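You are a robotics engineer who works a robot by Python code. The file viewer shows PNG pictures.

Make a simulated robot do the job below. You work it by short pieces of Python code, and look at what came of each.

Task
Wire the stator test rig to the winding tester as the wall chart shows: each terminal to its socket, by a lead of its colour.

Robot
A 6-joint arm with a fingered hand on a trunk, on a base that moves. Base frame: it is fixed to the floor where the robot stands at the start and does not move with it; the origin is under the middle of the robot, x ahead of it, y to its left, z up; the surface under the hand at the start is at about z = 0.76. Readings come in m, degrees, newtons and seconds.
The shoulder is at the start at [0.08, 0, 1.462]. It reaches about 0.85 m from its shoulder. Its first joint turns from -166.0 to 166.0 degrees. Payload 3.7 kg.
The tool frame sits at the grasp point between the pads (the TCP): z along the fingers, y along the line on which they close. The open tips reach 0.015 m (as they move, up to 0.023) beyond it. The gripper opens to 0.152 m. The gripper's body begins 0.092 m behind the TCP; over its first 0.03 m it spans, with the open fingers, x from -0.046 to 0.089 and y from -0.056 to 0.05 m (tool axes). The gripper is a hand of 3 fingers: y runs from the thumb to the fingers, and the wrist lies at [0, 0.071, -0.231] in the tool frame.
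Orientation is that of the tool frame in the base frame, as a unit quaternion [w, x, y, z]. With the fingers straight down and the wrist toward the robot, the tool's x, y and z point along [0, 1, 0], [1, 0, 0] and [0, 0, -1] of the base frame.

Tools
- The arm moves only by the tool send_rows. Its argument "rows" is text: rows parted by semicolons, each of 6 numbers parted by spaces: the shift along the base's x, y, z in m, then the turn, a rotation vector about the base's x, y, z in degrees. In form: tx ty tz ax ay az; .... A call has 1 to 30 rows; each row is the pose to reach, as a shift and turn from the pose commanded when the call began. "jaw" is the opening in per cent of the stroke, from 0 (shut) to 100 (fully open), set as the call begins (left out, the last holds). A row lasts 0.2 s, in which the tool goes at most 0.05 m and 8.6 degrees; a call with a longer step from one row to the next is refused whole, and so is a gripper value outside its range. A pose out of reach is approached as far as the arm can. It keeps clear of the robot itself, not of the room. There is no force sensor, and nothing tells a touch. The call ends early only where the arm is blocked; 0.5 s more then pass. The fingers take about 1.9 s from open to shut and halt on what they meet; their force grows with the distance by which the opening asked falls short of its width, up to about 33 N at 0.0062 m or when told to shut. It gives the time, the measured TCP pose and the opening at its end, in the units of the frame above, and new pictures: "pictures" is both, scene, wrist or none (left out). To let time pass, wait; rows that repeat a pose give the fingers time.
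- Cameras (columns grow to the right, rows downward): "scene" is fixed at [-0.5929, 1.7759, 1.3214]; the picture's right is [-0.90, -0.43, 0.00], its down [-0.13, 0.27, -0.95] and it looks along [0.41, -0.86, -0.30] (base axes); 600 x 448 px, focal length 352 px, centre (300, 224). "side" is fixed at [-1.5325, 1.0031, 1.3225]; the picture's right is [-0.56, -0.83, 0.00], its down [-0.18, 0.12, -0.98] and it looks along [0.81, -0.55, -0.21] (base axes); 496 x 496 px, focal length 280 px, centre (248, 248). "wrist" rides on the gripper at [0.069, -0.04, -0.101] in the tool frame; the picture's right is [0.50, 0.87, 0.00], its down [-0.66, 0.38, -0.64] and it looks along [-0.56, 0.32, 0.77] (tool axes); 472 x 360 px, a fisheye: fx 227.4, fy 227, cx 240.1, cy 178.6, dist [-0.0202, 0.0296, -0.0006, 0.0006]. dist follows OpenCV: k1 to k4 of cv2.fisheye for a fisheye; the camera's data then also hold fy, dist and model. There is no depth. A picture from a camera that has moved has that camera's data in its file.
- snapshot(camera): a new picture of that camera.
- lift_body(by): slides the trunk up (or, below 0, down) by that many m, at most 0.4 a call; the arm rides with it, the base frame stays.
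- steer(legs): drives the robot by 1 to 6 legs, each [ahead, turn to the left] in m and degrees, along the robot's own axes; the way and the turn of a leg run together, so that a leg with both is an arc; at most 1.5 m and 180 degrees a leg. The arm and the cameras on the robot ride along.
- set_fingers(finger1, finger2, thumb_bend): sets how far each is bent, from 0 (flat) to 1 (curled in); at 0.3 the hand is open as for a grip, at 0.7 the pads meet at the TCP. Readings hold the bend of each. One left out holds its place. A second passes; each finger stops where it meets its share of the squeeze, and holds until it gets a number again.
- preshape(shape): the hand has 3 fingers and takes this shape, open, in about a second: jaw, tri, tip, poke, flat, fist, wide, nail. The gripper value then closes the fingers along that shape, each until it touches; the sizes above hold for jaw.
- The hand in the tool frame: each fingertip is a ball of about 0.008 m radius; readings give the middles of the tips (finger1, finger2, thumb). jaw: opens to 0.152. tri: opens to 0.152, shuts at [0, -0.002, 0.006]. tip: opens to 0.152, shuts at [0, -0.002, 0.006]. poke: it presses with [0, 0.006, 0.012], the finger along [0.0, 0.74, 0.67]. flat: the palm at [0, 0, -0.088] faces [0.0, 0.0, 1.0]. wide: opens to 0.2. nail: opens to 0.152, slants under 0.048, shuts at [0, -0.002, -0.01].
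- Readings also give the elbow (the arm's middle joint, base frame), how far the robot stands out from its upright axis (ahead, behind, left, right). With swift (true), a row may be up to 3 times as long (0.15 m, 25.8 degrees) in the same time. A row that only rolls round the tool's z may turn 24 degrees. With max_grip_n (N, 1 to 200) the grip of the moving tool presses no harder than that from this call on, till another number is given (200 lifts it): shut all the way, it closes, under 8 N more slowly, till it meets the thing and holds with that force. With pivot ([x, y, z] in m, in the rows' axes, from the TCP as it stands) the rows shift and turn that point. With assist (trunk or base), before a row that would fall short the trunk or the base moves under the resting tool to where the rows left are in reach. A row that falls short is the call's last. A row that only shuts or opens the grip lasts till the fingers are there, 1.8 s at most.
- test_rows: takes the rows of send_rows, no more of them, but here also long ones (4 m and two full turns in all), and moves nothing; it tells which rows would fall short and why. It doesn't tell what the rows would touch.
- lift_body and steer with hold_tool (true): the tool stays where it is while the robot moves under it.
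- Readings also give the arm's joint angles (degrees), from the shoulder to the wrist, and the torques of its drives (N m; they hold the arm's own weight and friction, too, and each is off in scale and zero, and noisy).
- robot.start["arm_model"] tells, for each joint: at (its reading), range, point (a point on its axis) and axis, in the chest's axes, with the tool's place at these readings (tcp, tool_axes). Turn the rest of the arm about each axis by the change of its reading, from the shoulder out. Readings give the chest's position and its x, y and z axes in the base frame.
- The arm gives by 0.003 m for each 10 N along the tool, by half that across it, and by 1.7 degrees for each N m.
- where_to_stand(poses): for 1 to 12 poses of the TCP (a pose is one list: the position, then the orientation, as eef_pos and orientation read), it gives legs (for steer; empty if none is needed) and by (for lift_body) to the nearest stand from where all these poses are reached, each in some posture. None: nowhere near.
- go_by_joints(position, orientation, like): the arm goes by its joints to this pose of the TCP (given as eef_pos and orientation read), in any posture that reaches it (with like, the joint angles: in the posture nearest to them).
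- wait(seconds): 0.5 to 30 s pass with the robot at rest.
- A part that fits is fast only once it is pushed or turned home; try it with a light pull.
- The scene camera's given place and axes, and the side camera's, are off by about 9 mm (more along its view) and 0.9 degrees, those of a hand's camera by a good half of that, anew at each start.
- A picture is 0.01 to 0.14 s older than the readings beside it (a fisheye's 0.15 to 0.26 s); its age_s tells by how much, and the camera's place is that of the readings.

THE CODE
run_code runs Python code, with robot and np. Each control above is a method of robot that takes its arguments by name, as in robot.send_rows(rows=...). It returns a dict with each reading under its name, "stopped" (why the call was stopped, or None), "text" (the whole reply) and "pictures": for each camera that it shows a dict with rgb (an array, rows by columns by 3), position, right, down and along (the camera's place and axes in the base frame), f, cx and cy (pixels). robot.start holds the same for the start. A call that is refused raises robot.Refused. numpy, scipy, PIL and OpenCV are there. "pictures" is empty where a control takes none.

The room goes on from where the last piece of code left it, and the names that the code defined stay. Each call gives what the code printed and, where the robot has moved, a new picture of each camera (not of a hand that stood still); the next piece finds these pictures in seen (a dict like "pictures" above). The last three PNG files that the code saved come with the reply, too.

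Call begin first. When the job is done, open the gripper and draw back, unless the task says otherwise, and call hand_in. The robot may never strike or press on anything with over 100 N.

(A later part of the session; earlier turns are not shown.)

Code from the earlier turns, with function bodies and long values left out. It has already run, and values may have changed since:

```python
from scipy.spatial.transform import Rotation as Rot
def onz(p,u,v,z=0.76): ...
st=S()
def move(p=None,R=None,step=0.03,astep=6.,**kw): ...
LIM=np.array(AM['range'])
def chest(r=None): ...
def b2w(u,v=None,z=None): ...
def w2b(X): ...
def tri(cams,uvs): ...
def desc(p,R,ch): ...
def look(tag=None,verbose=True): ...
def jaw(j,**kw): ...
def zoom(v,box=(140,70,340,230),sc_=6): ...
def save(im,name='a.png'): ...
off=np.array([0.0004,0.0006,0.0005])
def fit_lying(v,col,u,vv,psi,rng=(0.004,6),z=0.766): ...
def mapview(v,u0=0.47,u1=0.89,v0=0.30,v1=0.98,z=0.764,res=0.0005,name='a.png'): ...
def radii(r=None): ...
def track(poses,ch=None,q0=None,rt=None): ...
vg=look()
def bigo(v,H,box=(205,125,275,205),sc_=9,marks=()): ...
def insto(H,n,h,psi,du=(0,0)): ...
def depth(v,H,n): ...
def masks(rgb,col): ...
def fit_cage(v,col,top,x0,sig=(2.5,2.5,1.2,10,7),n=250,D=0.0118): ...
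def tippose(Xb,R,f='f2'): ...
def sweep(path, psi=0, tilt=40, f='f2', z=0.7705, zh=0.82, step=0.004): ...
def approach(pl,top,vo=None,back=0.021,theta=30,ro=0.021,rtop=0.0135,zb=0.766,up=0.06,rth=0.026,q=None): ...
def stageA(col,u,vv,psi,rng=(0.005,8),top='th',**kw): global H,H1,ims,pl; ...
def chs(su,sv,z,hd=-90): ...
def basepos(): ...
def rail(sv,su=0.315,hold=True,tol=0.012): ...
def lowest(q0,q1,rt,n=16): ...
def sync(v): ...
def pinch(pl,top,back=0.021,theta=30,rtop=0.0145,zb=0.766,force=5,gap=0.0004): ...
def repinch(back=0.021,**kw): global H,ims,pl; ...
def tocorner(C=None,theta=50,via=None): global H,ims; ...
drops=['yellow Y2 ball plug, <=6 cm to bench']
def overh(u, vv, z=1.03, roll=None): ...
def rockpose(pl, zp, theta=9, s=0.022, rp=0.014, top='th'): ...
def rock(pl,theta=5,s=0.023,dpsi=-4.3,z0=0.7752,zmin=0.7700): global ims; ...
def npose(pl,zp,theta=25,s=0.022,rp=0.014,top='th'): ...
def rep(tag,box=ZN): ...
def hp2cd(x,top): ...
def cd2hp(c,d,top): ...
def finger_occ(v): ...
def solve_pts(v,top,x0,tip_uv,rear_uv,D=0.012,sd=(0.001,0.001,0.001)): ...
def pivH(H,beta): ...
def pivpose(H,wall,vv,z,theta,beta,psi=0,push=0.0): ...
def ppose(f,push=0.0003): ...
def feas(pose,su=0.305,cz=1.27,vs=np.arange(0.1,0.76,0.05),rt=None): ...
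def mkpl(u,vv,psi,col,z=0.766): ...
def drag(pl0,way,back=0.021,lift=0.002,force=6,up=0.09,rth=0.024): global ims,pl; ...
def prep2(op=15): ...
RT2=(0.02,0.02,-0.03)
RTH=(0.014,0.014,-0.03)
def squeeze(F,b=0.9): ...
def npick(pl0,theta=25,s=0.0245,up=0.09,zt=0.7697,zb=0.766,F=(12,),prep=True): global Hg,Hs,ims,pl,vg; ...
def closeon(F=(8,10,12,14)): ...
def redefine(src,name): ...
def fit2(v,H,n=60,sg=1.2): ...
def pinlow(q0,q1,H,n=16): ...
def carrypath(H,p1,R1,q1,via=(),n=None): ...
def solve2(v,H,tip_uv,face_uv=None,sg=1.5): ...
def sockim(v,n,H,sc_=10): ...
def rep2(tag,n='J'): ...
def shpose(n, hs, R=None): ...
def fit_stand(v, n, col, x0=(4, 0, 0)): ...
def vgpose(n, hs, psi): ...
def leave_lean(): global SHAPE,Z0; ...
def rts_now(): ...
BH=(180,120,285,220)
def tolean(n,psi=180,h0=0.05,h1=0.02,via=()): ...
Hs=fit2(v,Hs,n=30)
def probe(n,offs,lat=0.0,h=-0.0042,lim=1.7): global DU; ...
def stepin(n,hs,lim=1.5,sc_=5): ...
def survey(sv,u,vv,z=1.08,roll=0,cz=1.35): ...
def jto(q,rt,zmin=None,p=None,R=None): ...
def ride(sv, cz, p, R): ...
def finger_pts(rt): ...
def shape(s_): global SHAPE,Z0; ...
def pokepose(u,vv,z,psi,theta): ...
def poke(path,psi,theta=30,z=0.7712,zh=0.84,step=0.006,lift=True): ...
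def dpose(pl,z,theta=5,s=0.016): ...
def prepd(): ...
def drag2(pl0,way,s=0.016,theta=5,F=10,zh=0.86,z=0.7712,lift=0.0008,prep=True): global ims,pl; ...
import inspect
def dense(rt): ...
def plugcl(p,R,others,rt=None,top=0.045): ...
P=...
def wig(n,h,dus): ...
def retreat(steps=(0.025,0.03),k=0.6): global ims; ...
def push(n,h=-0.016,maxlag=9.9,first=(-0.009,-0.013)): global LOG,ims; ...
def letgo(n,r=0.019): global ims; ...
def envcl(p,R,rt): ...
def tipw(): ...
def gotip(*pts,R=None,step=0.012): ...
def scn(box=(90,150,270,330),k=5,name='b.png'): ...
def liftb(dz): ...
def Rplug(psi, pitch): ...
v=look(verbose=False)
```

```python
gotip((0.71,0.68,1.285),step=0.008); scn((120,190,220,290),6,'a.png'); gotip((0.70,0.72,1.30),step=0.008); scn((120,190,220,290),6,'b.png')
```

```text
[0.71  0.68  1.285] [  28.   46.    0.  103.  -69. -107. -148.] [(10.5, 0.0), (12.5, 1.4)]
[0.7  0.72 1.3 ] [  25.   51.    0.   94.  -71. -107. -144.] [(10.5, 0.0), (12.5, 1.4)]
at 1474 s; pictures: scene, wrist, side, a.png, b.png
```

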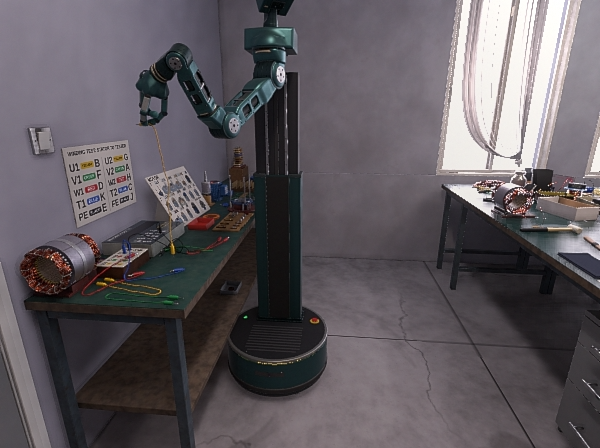

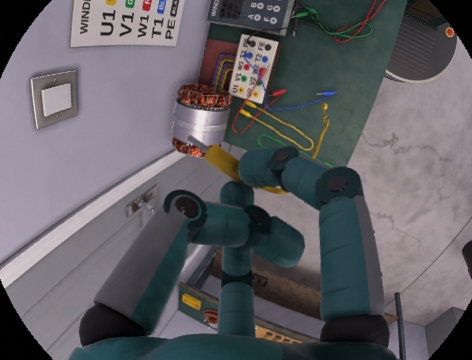

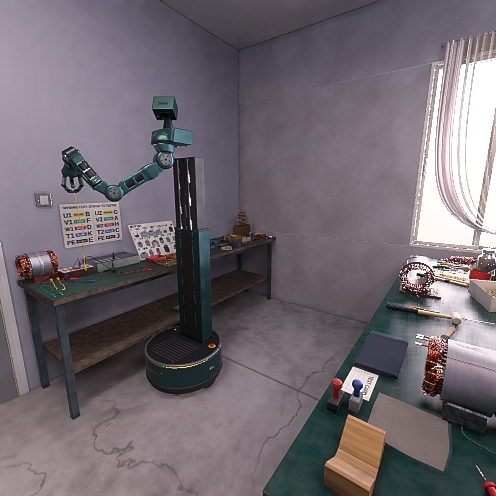

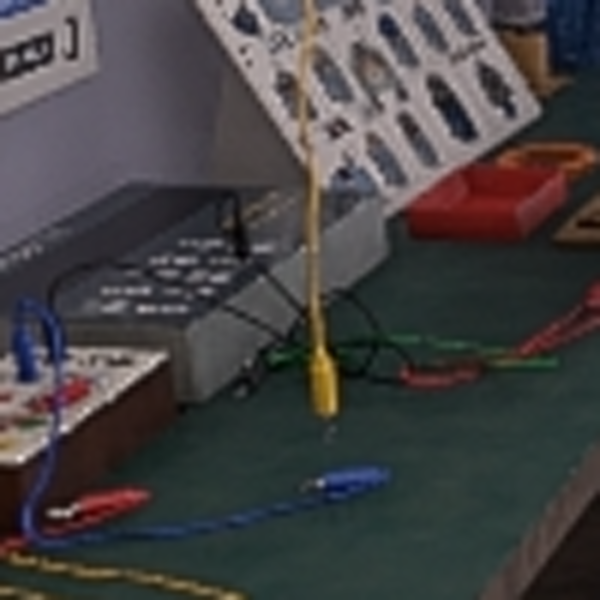

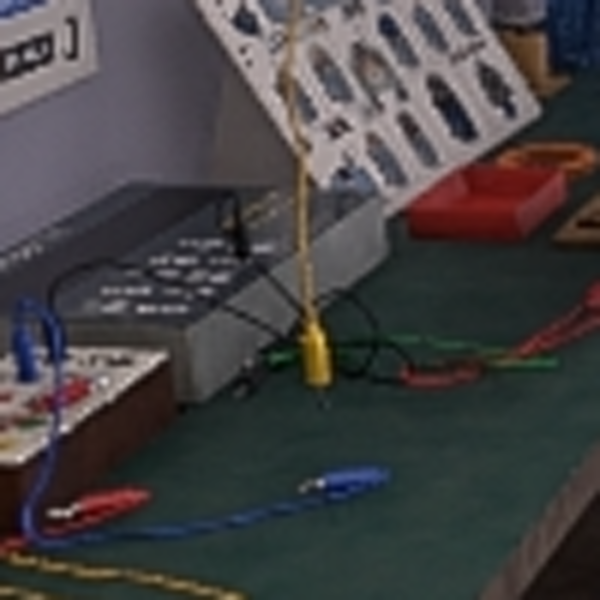

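```python
v=look(verbose=False); H2=fit2(v,Hs,n=80); save(bigo(v,H2,BH,6),'a.png'); save(zoom(v,(295,80,355,140),10),'b.png')
for H_ in (Hs,H2): print(H_['x'].round(1),[envcl(*insto(H_,'B',-0.020,psi),RTH) for psi in (200,215)],plugcl(*insto(H_,'B',-0.020,210),['J']))
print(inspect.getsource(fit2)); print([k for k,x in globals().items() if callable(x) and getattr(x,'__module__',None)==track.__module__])
```

```text
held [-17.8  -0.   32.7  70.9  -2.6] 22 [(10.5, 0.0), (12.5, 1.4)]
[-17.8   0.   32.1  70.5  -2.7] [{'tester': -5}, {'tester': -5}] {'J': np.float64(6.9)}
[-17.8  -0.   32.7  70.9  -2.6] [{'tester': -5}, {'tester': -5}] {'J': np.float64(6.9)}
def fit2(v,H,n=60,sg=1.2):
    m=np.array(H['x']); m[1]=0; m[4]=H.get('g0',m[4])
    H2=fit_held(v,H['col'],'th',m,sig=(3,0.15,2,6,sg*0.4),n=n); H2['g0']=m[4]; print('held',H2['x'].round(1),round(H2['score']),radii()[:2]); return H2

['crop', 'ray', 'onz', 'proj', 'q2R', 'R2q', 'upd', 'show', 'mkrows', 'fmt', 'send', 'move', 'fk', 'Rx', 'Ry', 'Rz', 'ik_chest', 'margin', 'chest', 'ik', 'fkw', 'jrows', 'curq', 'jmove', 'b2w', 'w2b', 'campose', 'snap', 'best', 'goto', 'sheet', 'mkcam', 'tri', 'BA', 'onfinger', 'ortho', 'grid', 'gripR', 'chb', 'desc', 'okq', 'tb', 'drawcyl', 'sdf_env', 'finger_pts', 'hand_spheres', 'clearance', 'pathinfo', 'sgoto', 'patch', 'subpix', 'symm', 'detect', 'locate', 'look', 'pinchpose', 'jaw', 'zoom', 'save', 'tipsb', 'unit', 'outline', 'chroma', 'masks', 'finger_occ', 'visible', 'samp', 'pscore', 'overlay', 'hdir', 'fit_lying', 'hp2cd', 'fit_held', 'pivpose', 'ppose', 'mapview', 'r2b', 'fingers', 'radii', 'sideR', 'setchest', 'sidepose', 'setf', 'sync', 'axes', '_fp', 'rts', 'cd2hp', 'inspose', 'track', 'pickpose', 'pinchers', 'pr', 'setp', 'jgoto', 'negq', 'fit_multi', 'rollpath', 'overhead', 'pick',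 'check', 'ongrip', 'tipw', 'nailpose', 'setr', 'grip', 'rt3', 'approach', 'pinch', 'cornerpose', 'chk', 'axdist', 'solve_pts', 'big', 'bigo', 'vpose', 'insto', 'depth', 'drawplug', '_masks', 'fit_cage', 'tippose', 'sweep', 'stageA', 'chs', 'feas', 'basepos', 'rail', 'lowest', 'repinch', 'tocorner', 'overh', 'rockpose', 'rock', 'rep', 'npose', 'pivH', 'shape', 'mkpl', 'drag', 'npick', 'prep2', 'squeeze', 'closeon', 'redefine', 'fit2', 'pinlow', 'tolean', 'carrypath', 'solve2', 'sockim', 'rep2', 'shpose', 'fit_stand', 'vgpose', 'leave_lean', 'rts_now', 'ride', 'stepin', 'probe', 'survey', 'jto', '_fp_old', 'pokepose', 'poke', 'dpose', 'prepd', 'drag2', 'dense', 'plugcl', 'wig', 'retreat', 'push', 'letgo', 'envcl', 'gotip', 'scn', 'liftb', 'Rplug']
at 1475 s; pictures: scene, wrist, side, a.png, b.png
```

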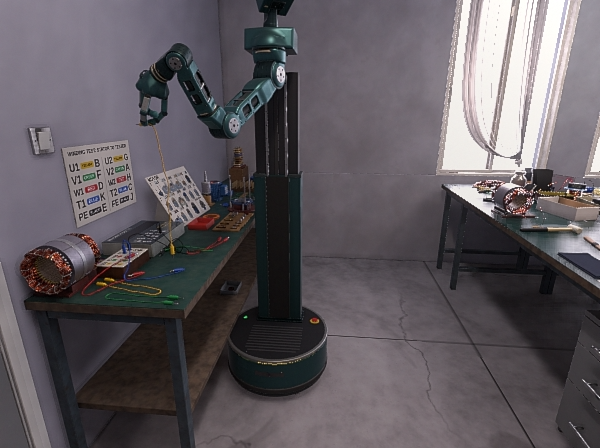

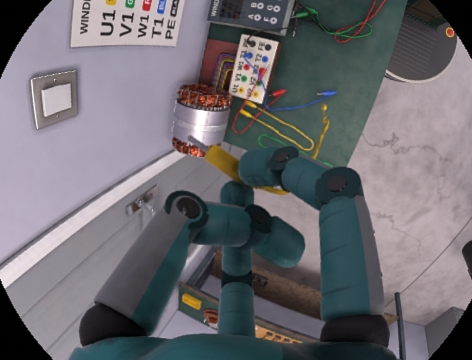

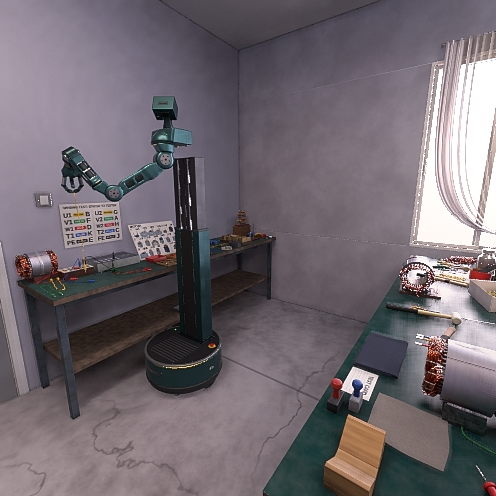

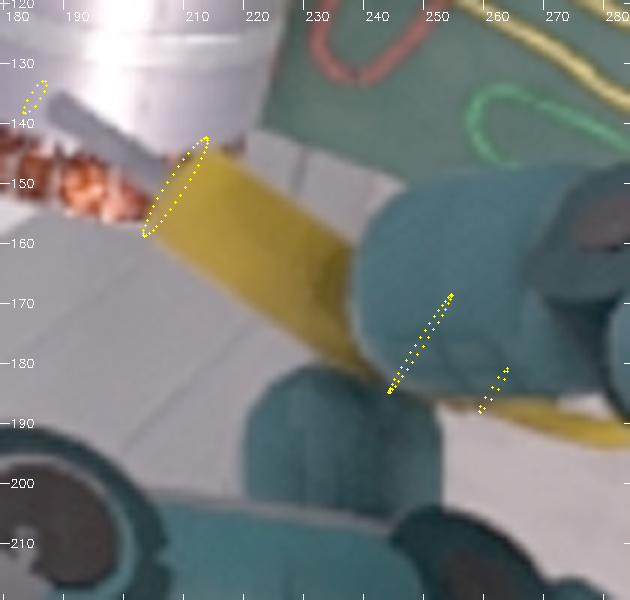

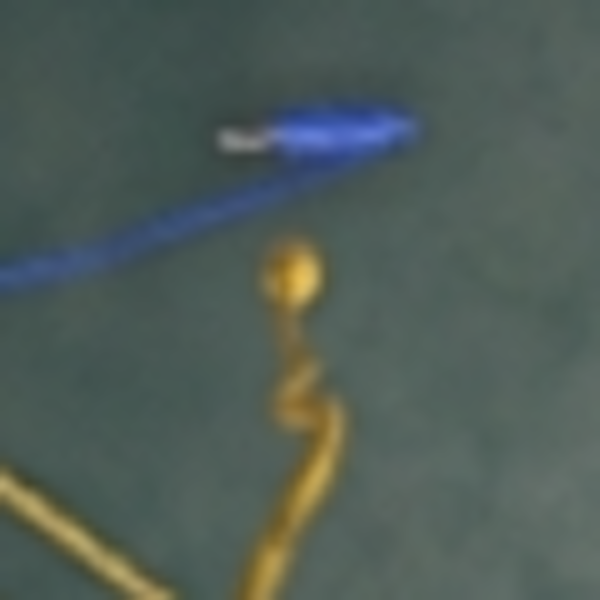

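```python
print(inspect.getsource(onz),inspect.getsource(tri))
P=w2b(onz(v['cam'],(324.3,107.3),0.85)); print(P); off=P-tipw()
gotip((0.69+0.0-off[0],0.675-off[1],1.29),step=0.008); st.r=robot.wait(seconds=1.0); v=look(verbose=False); save(zoom(v,(265,60,365,160),7),'a.png'); scn((120,190,220,290),6,'b.png')
```

```text
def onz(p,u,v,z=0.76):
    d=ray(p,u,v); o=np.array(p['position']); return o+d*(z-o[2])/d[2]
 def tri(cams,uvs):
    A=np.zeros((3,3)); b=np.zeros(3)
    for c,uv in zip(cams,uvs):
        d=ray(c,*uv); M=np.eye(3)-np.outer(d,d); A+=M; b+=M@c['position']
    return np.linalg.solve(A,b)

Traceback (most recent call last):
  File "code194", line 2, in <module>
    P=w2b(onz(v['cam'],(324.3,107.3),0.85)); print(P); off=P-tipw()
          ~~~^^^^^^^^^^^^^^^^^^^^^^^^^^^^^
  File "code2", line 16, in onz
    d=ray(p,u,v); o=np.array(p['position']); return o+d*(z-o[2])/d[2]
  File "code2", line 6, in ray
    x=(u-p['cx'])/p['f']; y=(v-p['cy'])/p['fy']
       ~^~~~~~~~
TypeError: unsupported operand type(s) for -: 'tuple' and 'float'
at 1475 s; pictures: none, as the robot has not moved
```

```python
P=w2b(onz(v['cam'],324.3,107.3,0.85)); print(P); off=P-tipw()
gotip((0.69+0.0-off[0],0.675-off[1],1.29),step=0.008); st.r=robot.wait(seconds=1.0); v=look(verbose=False); save(zoom(v,(265,60,365,160),7),'a.png'); scn((120,190,220,290),6,'b.png')
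```

```text
[0.61656768 0.74101449 0.85      ]
[0.773 0.654 1.29 ] [  37.   47.    0.  100.  -62. -102. -149.] [(10.5, 0.0), (12.5, 1.4)]
at 1481 s; pictures: scene, wrist, side, a.png, b.png
```

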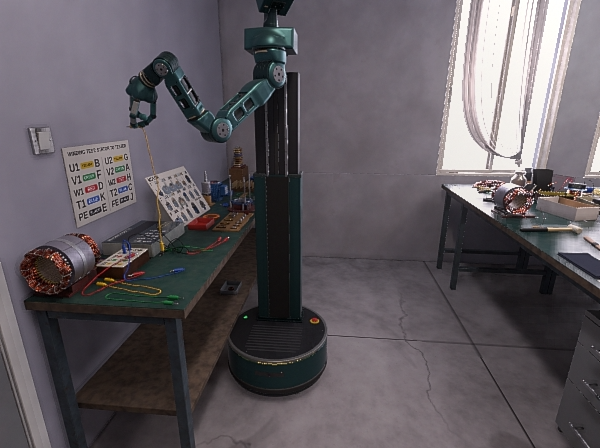

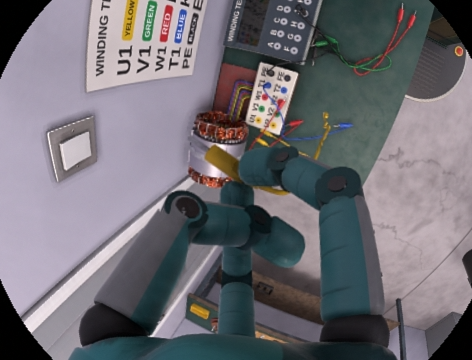

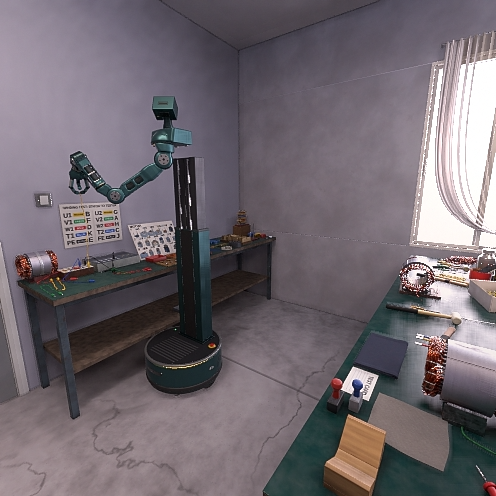

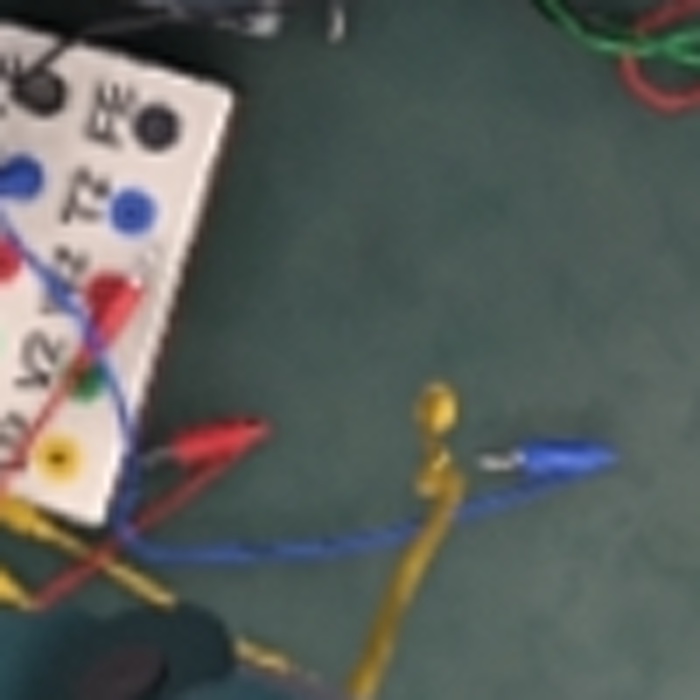

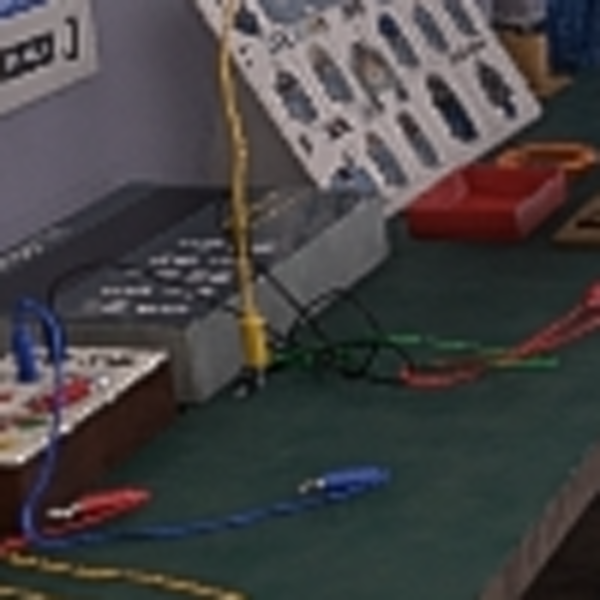

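```python
gotip((0.773,0.654,1.262),(0.755,0.62,1.245),(0.73,0.575,1.215),(0.71,0.53,1.17),(0.70,0.50,1.11),step=0.007); v=look(verbose=False); mapview(v,u0=0.52,u1=0.82,v0=0.45,v1=0.80,res=0.0005); scn((120,190,220,290),6,'b.png')
```

```text
[0.7  0.5  1.11] [  43.    5.    0.  128.  -56.  -91. -139.] [(10.5, 0.0), (12.5, 1.4)]
at 1491 s; pictures: scene, wrist, side, a.png, b.png
```

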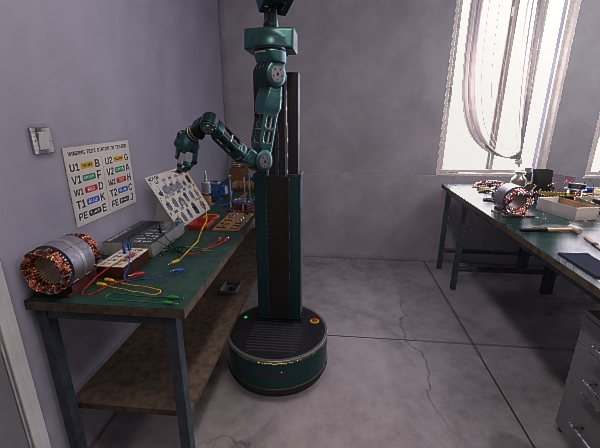

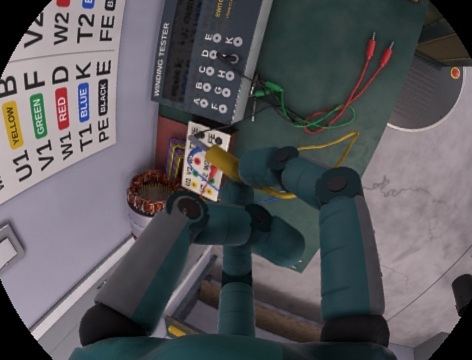

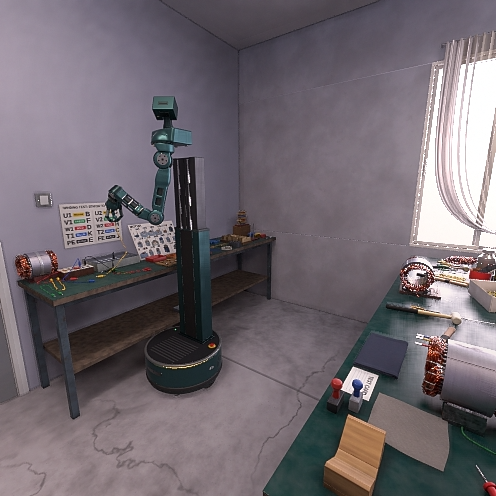

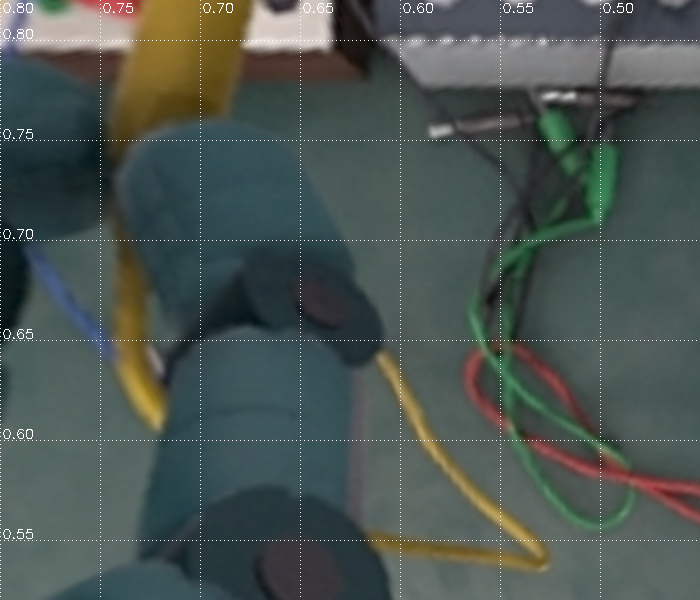

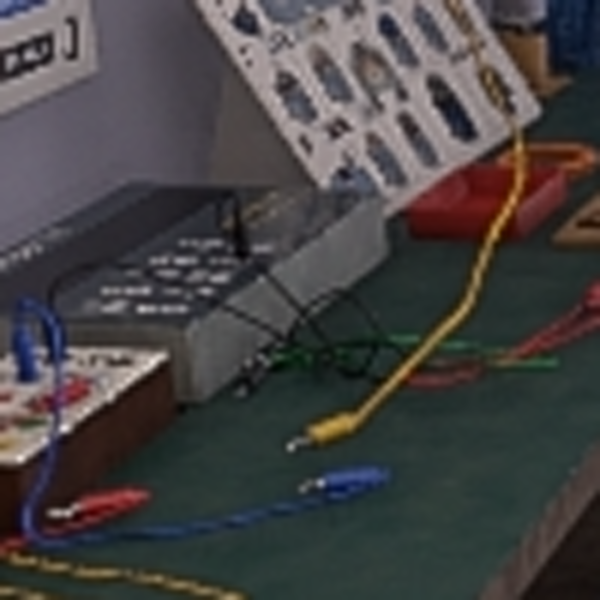

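```python
Hs=solve2(vg,Hs,(187.8,136.8),(209.0,151.3)) if False else Hs
gotip((0.72,0.48,1.08)); liftb(-0.13); gotip((0.74,0.49,0.93))
for psi in (190,200,210): print(psi,plugcl(*insto(Hs,'B',-0.02,psi),['J','PE']),desc(*insto(Hs,'B',0.05,psi),chest()))
v=look(verbose=False); save(bigo(v,Hs,BH,7),'a.png'); scn((120,190,220,290),6,'b.png')
```

```text
[0.72 0.48 1.08] [  49.    2.    0.  124.  -52.  -83. -136.] [(10.5, 0.0), (12.5, 1.4)]
chest 1.352 [0.72  0.481 0.95 ] [(10.5, 0.0), (12.5, 1.4)]
[0.74 0.49 0.93] [  50.    4.    0.  117.  -52.  -79. -131.] [(10.5, 0.0), (12.5, 1.4)]
190 {'J': np.float64(3.0), 'PE': np.float64(79.8)} 2,-74,0 e95
200 {'J': np.float64(3.2), 'PE': np.float64(86.5)} 10,-75,-15 e93
210 {'J': np.float64(6.9), 'PE': np.float64(93.0)} 17,-78,-30 e89
at 1496 s; pictures: scene, wrist, side, a.png, b.png
```

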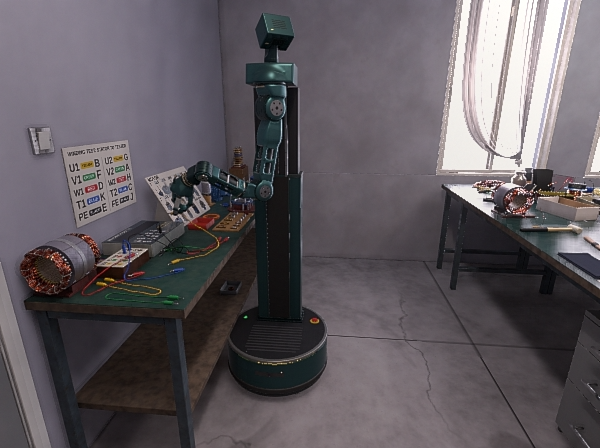

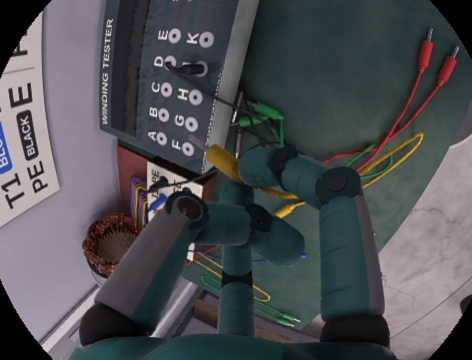

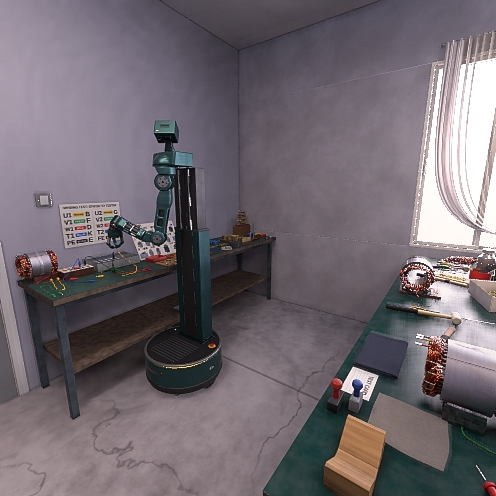

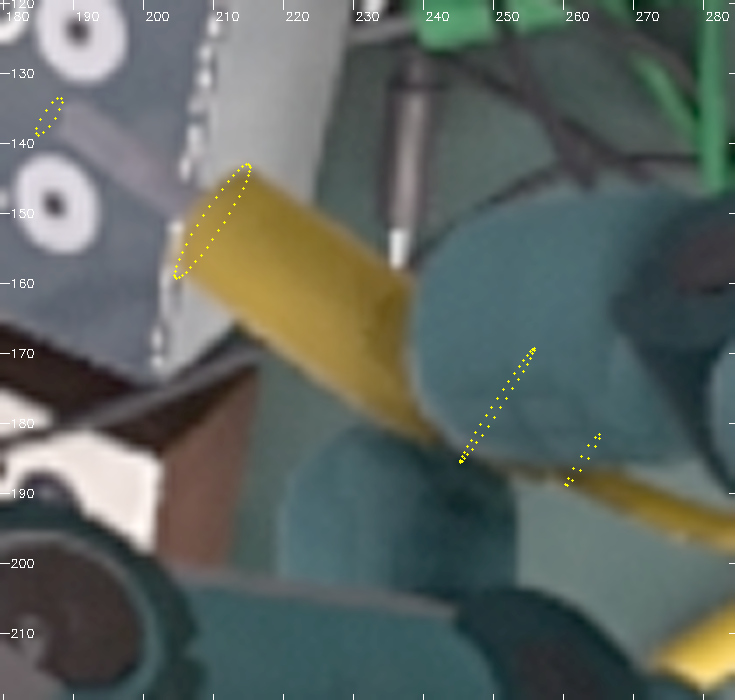

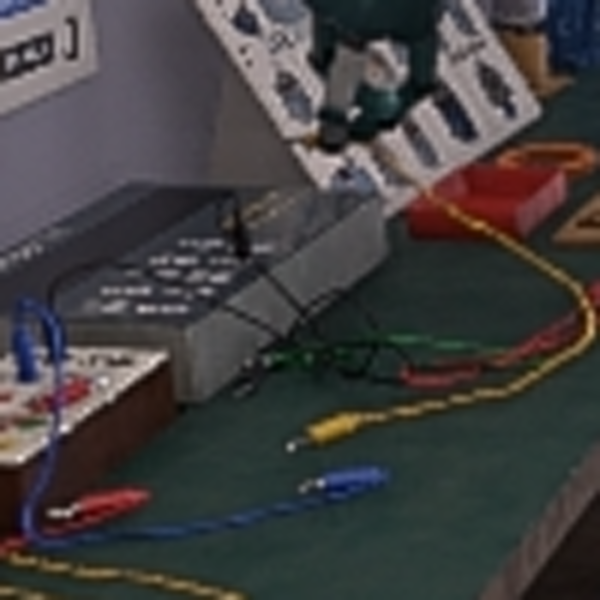

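```python
H0=dict(Hs,x=np.array([-16,0,32,67,-1.]),g0=-1); Hs=solve2(v,H0,np.array((188.0,136.3)),np.array((209.7,151.2)),sg=2)
PSI=208; DU=(0,0); tolean('B',PSI,h0=0.07,h1=0.02,via=[(0.79,0.52,0.92)])
v=look(); print(radii())
if v['nf']>=5: sync(v)
save(sockim(v,'B',Hs,7),'a.png'); scn((120,190,220,290),6,'b.png')
```

```text
held [-15.9  -0.1  33.   66.7  -2.9]
33 {'margin': np.float64(25.6), 'jump': np.float64(5.8), 'q': array([ 82.,  14.,   0.,  79.,  15., -71., -28.]), 'cl': {'arm': (0.127, 'mchart'), 'fing': (0.011, 'tester'), 'body': (0.038, 'tester')}}
loc n=13 med px 0.06 true-cmd mm [ 1.  -2.  -0.7] deg [-0.17 -0.18  0.24] true-read [ 0.5 -0.5 -0.3]
[(4.8, -3.4), (8.7, -1.4), (-30.2, -40.1)]
at 1504 s; pictures: scene, wrist, side, a.png, b.png
```

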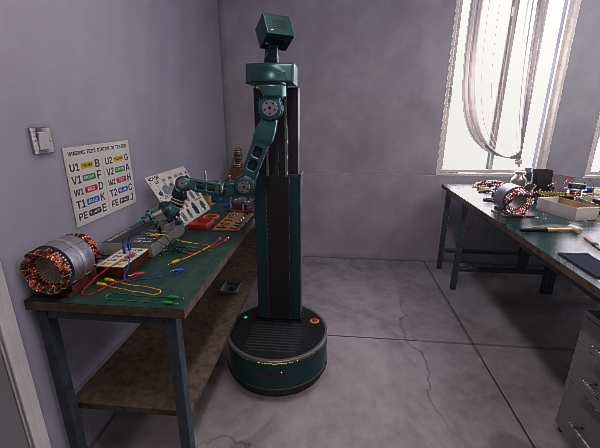

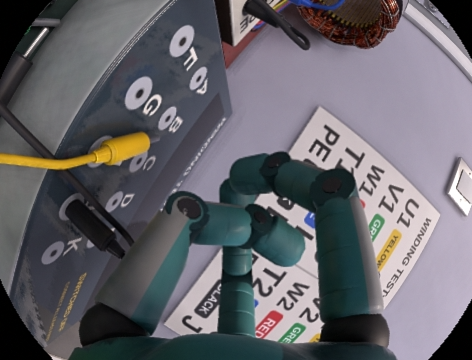

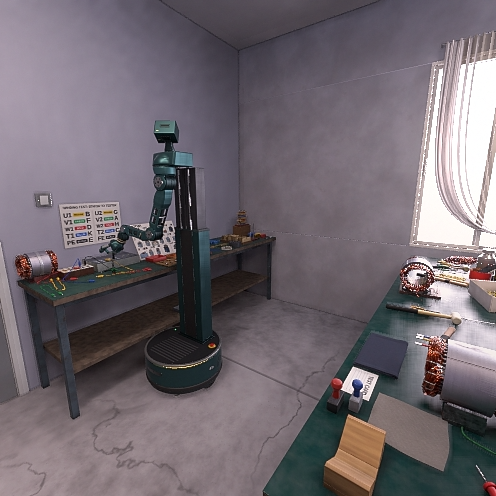

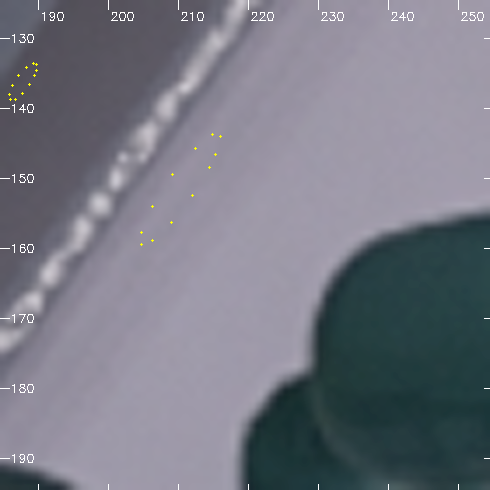

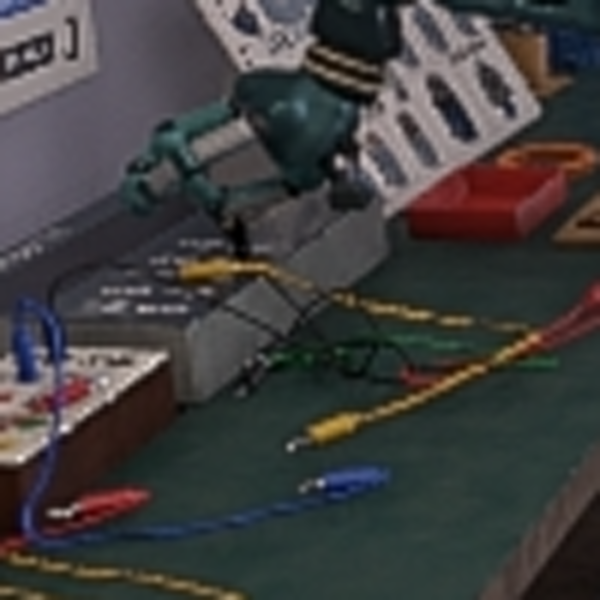

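```python
drops.append('yellow slipped in transit, fell <=10 cm onto tester panel')
move(st.p+b2w(-0.02,0,0.10),step=0.015); shape('jaw'); jaw(100); vo=overh(0.76,0.53,1.08); mapview(vo,u0=0.72,u1=0.89,v0=0.42,v1=0.64,z=0.826,res=0.00025); mapview(vo,u0=0.49,u1=0.80,v0=0.30,v1=0.80,res=0.0005,name='b.png')
```

```text
loc n=27 med px 0.02 true-cmd mm [-0.6  0.4  0.1] deg [ 0.34 -0.18 -0.12] true-read [-0.4 -0.7  0.3]
at 1513 s; pictures: scene, wrist, side, a.png, b.png
```

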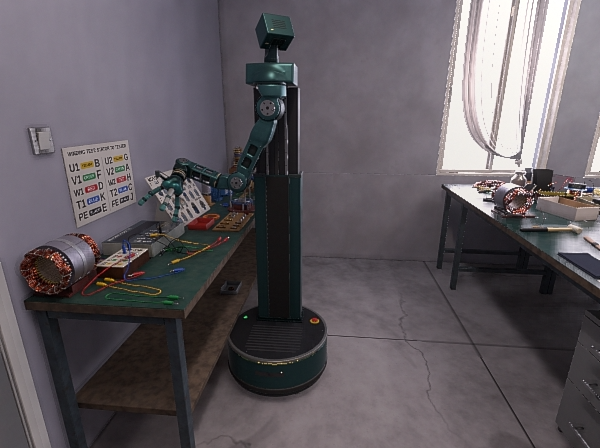

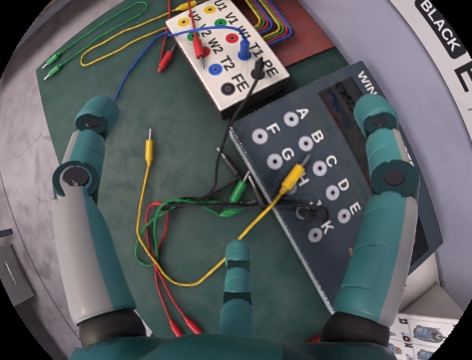

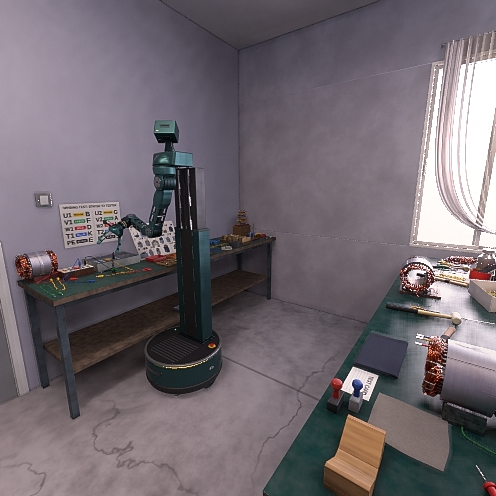

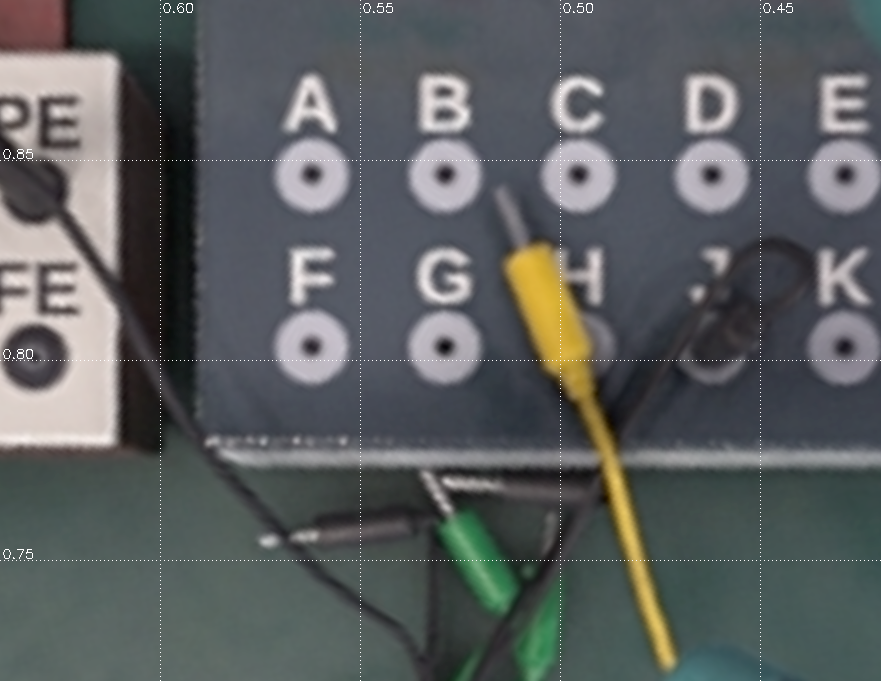

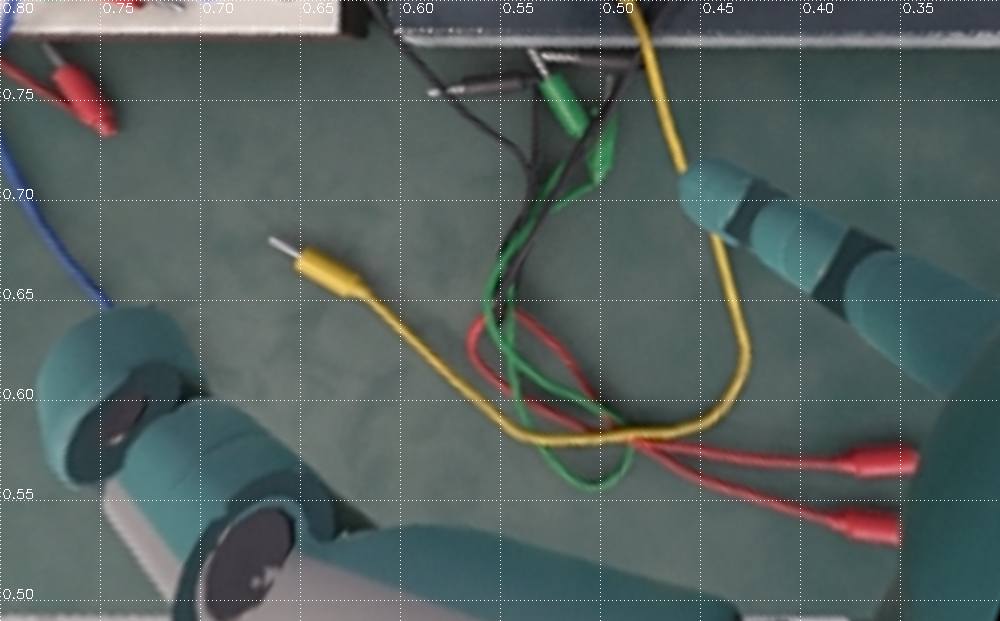

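```python
pl=fit_lying(vo,'yellow',0.669,0.650,58,rng=(0.006,10)); print(pl['b'],pl['psi'],pl['score'])
print(' '*8+''.join('%4d'%(100*x) for x in np.arange(0.1,0.76,0.05)))
print('pick    '+feas(npose(pl,0.772,31,0.021),cz=1.32))
prep2(); print(envcl(*npose(pl,0.7694,31,0.021),RT2),envcl(*npose(pl,0.7694,25,0.021),RT2),envcl(*npose(pl,0.7694,35,0.021),RT2))
ride(0.52,1.32,*npose(pl,0.92,30,0.021)); npick(pl,30,s=0.021,up=0.10); print(Hs['x'])
```

```text
[0.67241387 0.64862895 0.766     ] 60.47079322534188 38.921592712402344
          10  15  20  25  30  35  40  45  50  55  60  65  70  75
pick       .   . 120 119 115 110 104 100  95  92  88  85  81  76
{'table': -1} {'table': -1} {'table': -2}
base {'u': 0.317, 'v': 0.44, 'hd': 89.9, 'su': 0.315, 'sv': 0.518, 'z': 1.32}
{'margin': np.float64(32.5), 'jump': np.float64(3.4), 'q': array([ 97.,  -5.,   0.,  92.,  69., -68.,  96.]), 'cl': {'arm': (0.118, 'table'), 'fing': (0.001, 'table'), 'body': (0.061, 'tester')}}
plug [0.673 0.65  0.766] 58.1 27 nf 0
offset [-0.  -1.1 -1.1] plug [0.6729 0.6485 0.766 ] 59.1 29
lag 2.2 torque -1.1
 close 8 [(17.3, -8.5), (17.4, -8.5)]
 close 10 [(14.4, -8.1), (15.5, -7.7)]
 close 12 [(12.8, -5.7), (13.9, -5.6)]
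on table [-4.2  1.5 22.5 59.7  1.2] 28
[(12.2, -0.4), (11.7, 0.3), (-29.0, -39.8)]
held [-11.4  -0.   28.7  51.9   1.4] 20 [(12.2, -0.4), (11.7, 0.3)]
[-1.14465322e+01 -2.86768019e-03  2.87260849e+01  5.18990077e+01
  1.35793401e+00]
at 1555 s; pictures: scene, wrist, side, b.png, a.png
```

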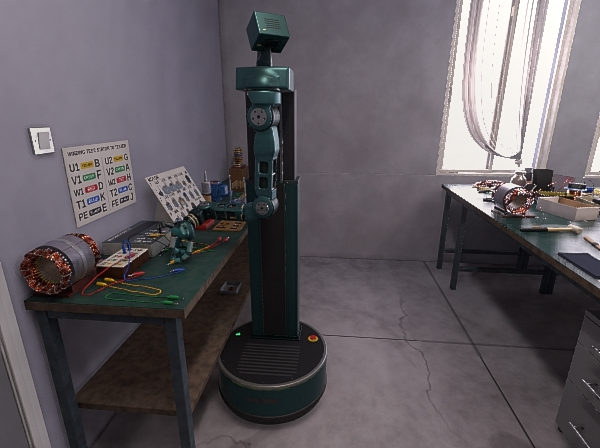

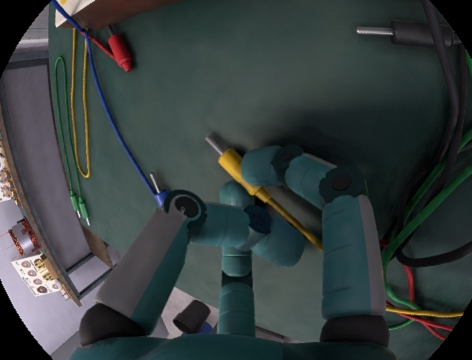

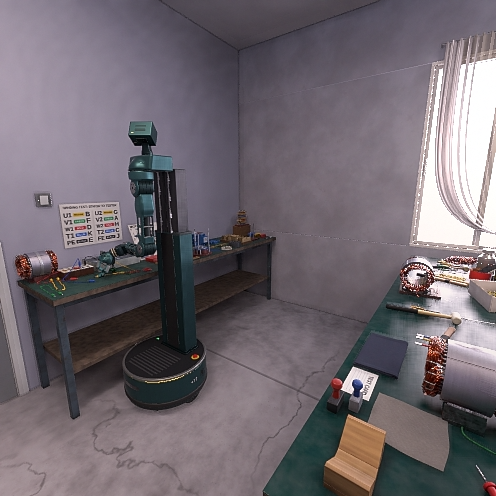

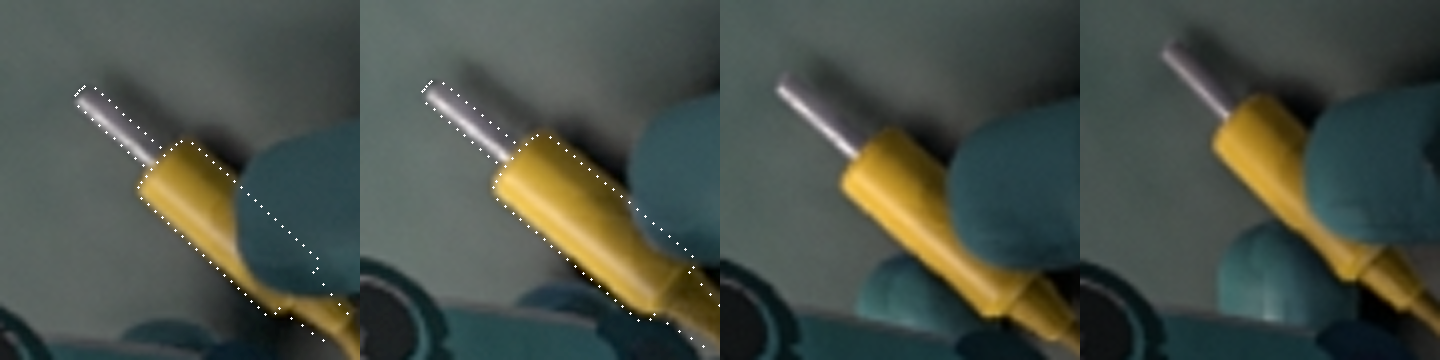

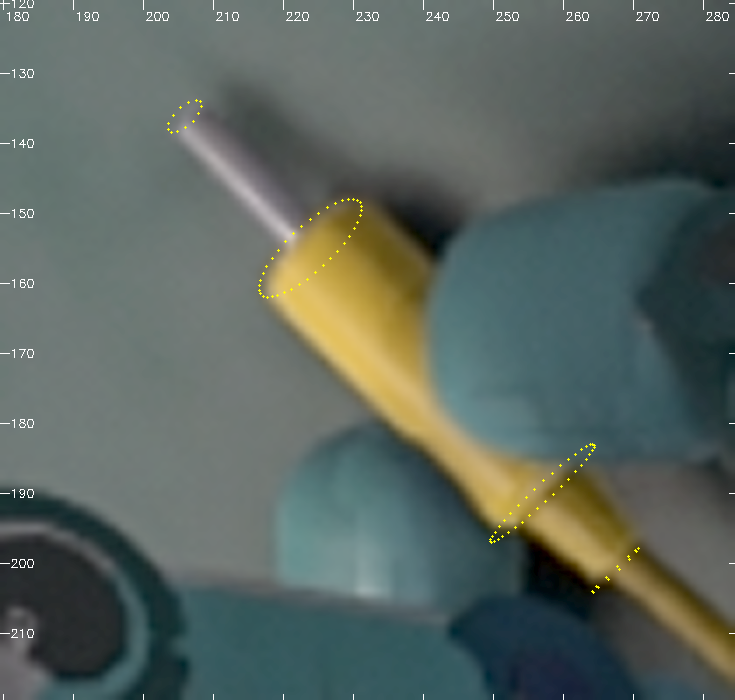

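```python
print(envcl(*insto(Hs,'B',-0.020,190),RTH)); move(st.p+[0,0,0.05],step=0.01); liftb(0.159)
R1_=Rot.from_rotvec([0,0,np.radians(-25)]).as_matrix()@st.R
for tip in ((0.80,0.56,1.10),(0.84,0.55,1.25),(0.84,0.55,1.345),(0.76,0.72,1.30)): print(tip,desc(b2w(*tip)-R1_@Hs['tip'],R1_,chest()))
gotip((0.76,0.60,1.05),(0.82,0.56,1.2),R=R1_); scn((120,150,250,300),5,'b.png'); v=look(verbose=False); save(bigo(v,Hs,BH,6),'a.png')
```

```text
{'tester': 3}
chest 1.478 [0.686 0.669 0.973] [(12.2, -0.4), (11.7, 0.3)]
(0.8, 0.56, 1.1) 46,-72,141 e118
(0.84, 0.55, 1.25) 44,-91,160 e121
(0.84, 0.55, 1.345) 45,-102,171 e121
(0.76, 0.72, 1.3) -
[0.82 0.56 1.2 ] [103.  23.   0. 124.  43. -86. 157.] [(12.2, -0.4), (11.7, 0.3)]
at 1565 s; pictures: scene, wrist, side, b.png, a.png
```

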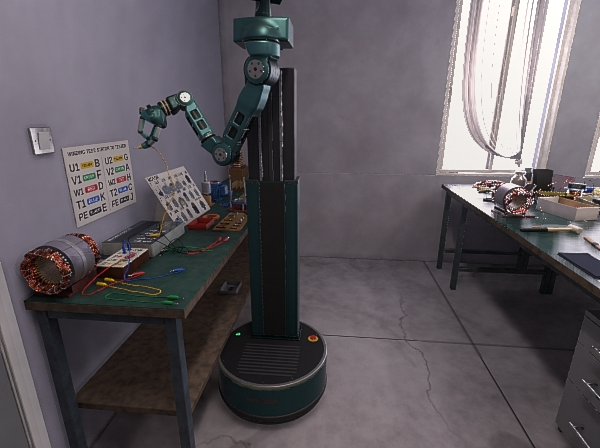

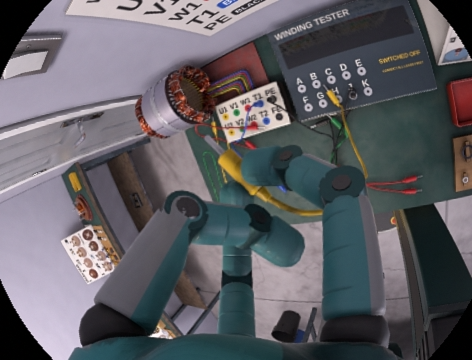

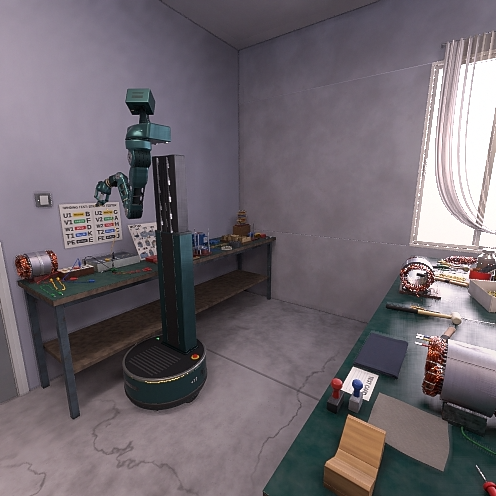

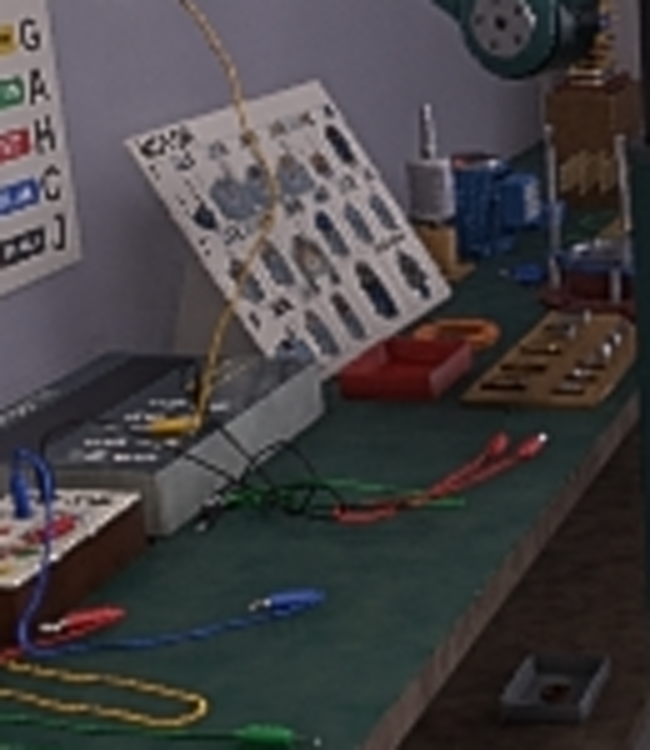

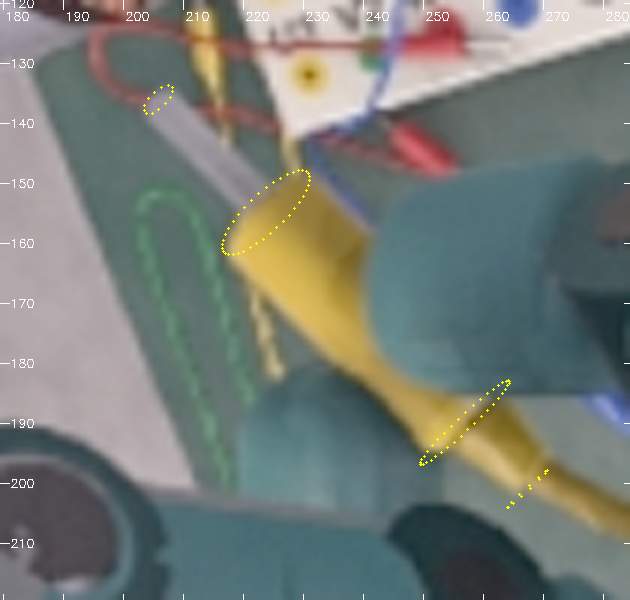

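```python
def Ryaw(a,R=None): return Rot.from_rotvec([0,0,np.radians(a)]).as_matrix()@(st.R if R is None else R)
def hdg(R=None): d=w2b((st.R if R is None else R)@Hs['d']); return np.degrees(np.arctan2(d[1],d[0])),np.degrees(-np.arcsin(d[2]))
print(hdg(),LIM[4:])
for tip in ((0.85,0.56,1.345),(0.80,0.63,1.345),(0.73,0.71,1.30),(0.73,0.71,1.26),(0.70,0.62,1.2),(0.68,0.55,1.11)):
    print(tip,[desc(b2w(*tip)-Ryaw(a)@Hs['tip'],Ryaw(a),chest()) for a in (0,10,20,30,40)])
```

```text
(np.float64(32.369515161340196), np.float64(7.830201062688581)) [[-164.  164.]
 [-115.   55.]
 [-172.  172.]]
(0.85, 0.56, 1.345) ['43,-100,171 e120', '55,-100,164 e113', '65,-100,157 e104', '73,-103,149 e94', '79,-107,140 e82']
(0.8, 0.63, 1.345) ['-', '-', '59,-104,169 e120', '69,-104,162 e112', '77,-106,154 e102']
(0.73, 0.71, 1.3) ['-', '-', '-', '60,-104,169 e131', '70,-104,163 e123']
(0.73, 0.71, 1.26) ['-', '-', '46,-100,168 e137', '58,-100,163 e131', '68,-102,156 e123']
(0.7, 0.62, 1.2) ['-', '50,-95,161 e145', '62,-98,155 e139', '72,-102,150 e131', '79,-106,144 e123']
(0.68, 0.55, 1.11) ['53,-82,140 e140', '63,-90,135 e134', '71,-98,131 e128', '77,-105,127 e120', '81,-112,123 e112']
at 1565 s; pictures: none, as the robot has not moved
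```

```python
R1_=Ryaw(30); gotip((0.835,0.575,1.27),(0.835,0.58,1.355),R=R1_,step=0.008); scn((120,170,220,270),6,'a.png')
gotip((0.78,0.62,1.36),(0.735,0.705,1.355),R=Ryaw(10),step=0.008); st.r=robot.wait(seconds=1.0); v=look(verbose=False); scn((120,190,220,290),6,'b.png')
```

```text
[0.835 0.58  1.355] [ 107.   55.    0.  100.   73. -104.  154.] [(12.2, -0.4), (11.7, 0.3)]
Traceback (most recent call last):
  File "code203", line 2, in <module>
    gotip((0.78,0.62,1.36),(0.735,0.705,1.355),R=Ryaw(10),step=0.008); st.r=robot.wait(seconds=1.0); v=look(verbose=False); scn((120,190,220,290),6,'b.png')
    ~~~~~^^^^^^^^^^^^^^^^^^^^^^^^^^^^^^^^^^^^^^^^^^^^^^^^^^^^^^^^^^^^
  File "code185", line 5, in gotip
    ps=mkrows([(b2w(np.array(x,float))-R@Hs['tip'],R) for x in pts],step); tr=track(ps,rt=RTH); assert tr and tr['margin']>2 and tr['jump']<20 and min(x[0] for x in tr['cl'].values())>0.001,tr
                                                                                                       ^^^^^^^^^^^^^^^^^^^^^^^^^^^^^^^^^^^^^^^^^^^^^^^^^^^^^^^^^^^^^^^^^^^^^^^^^^^^^^^^^^^^^^
AssertionError: {'margin': np.float64(1.8), 'jump': np.float64(1.3), 'q': array([  93.,   49.,    0.,  121.,   73., -107.,  170.]), 'cl': {'arm': (0.21, 'wall'), 'fing': (0.148, 'wall'), 'body': (0.107, 'wall')}}
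at 1569 s; pictures: scene, wrist, side, a.png
```

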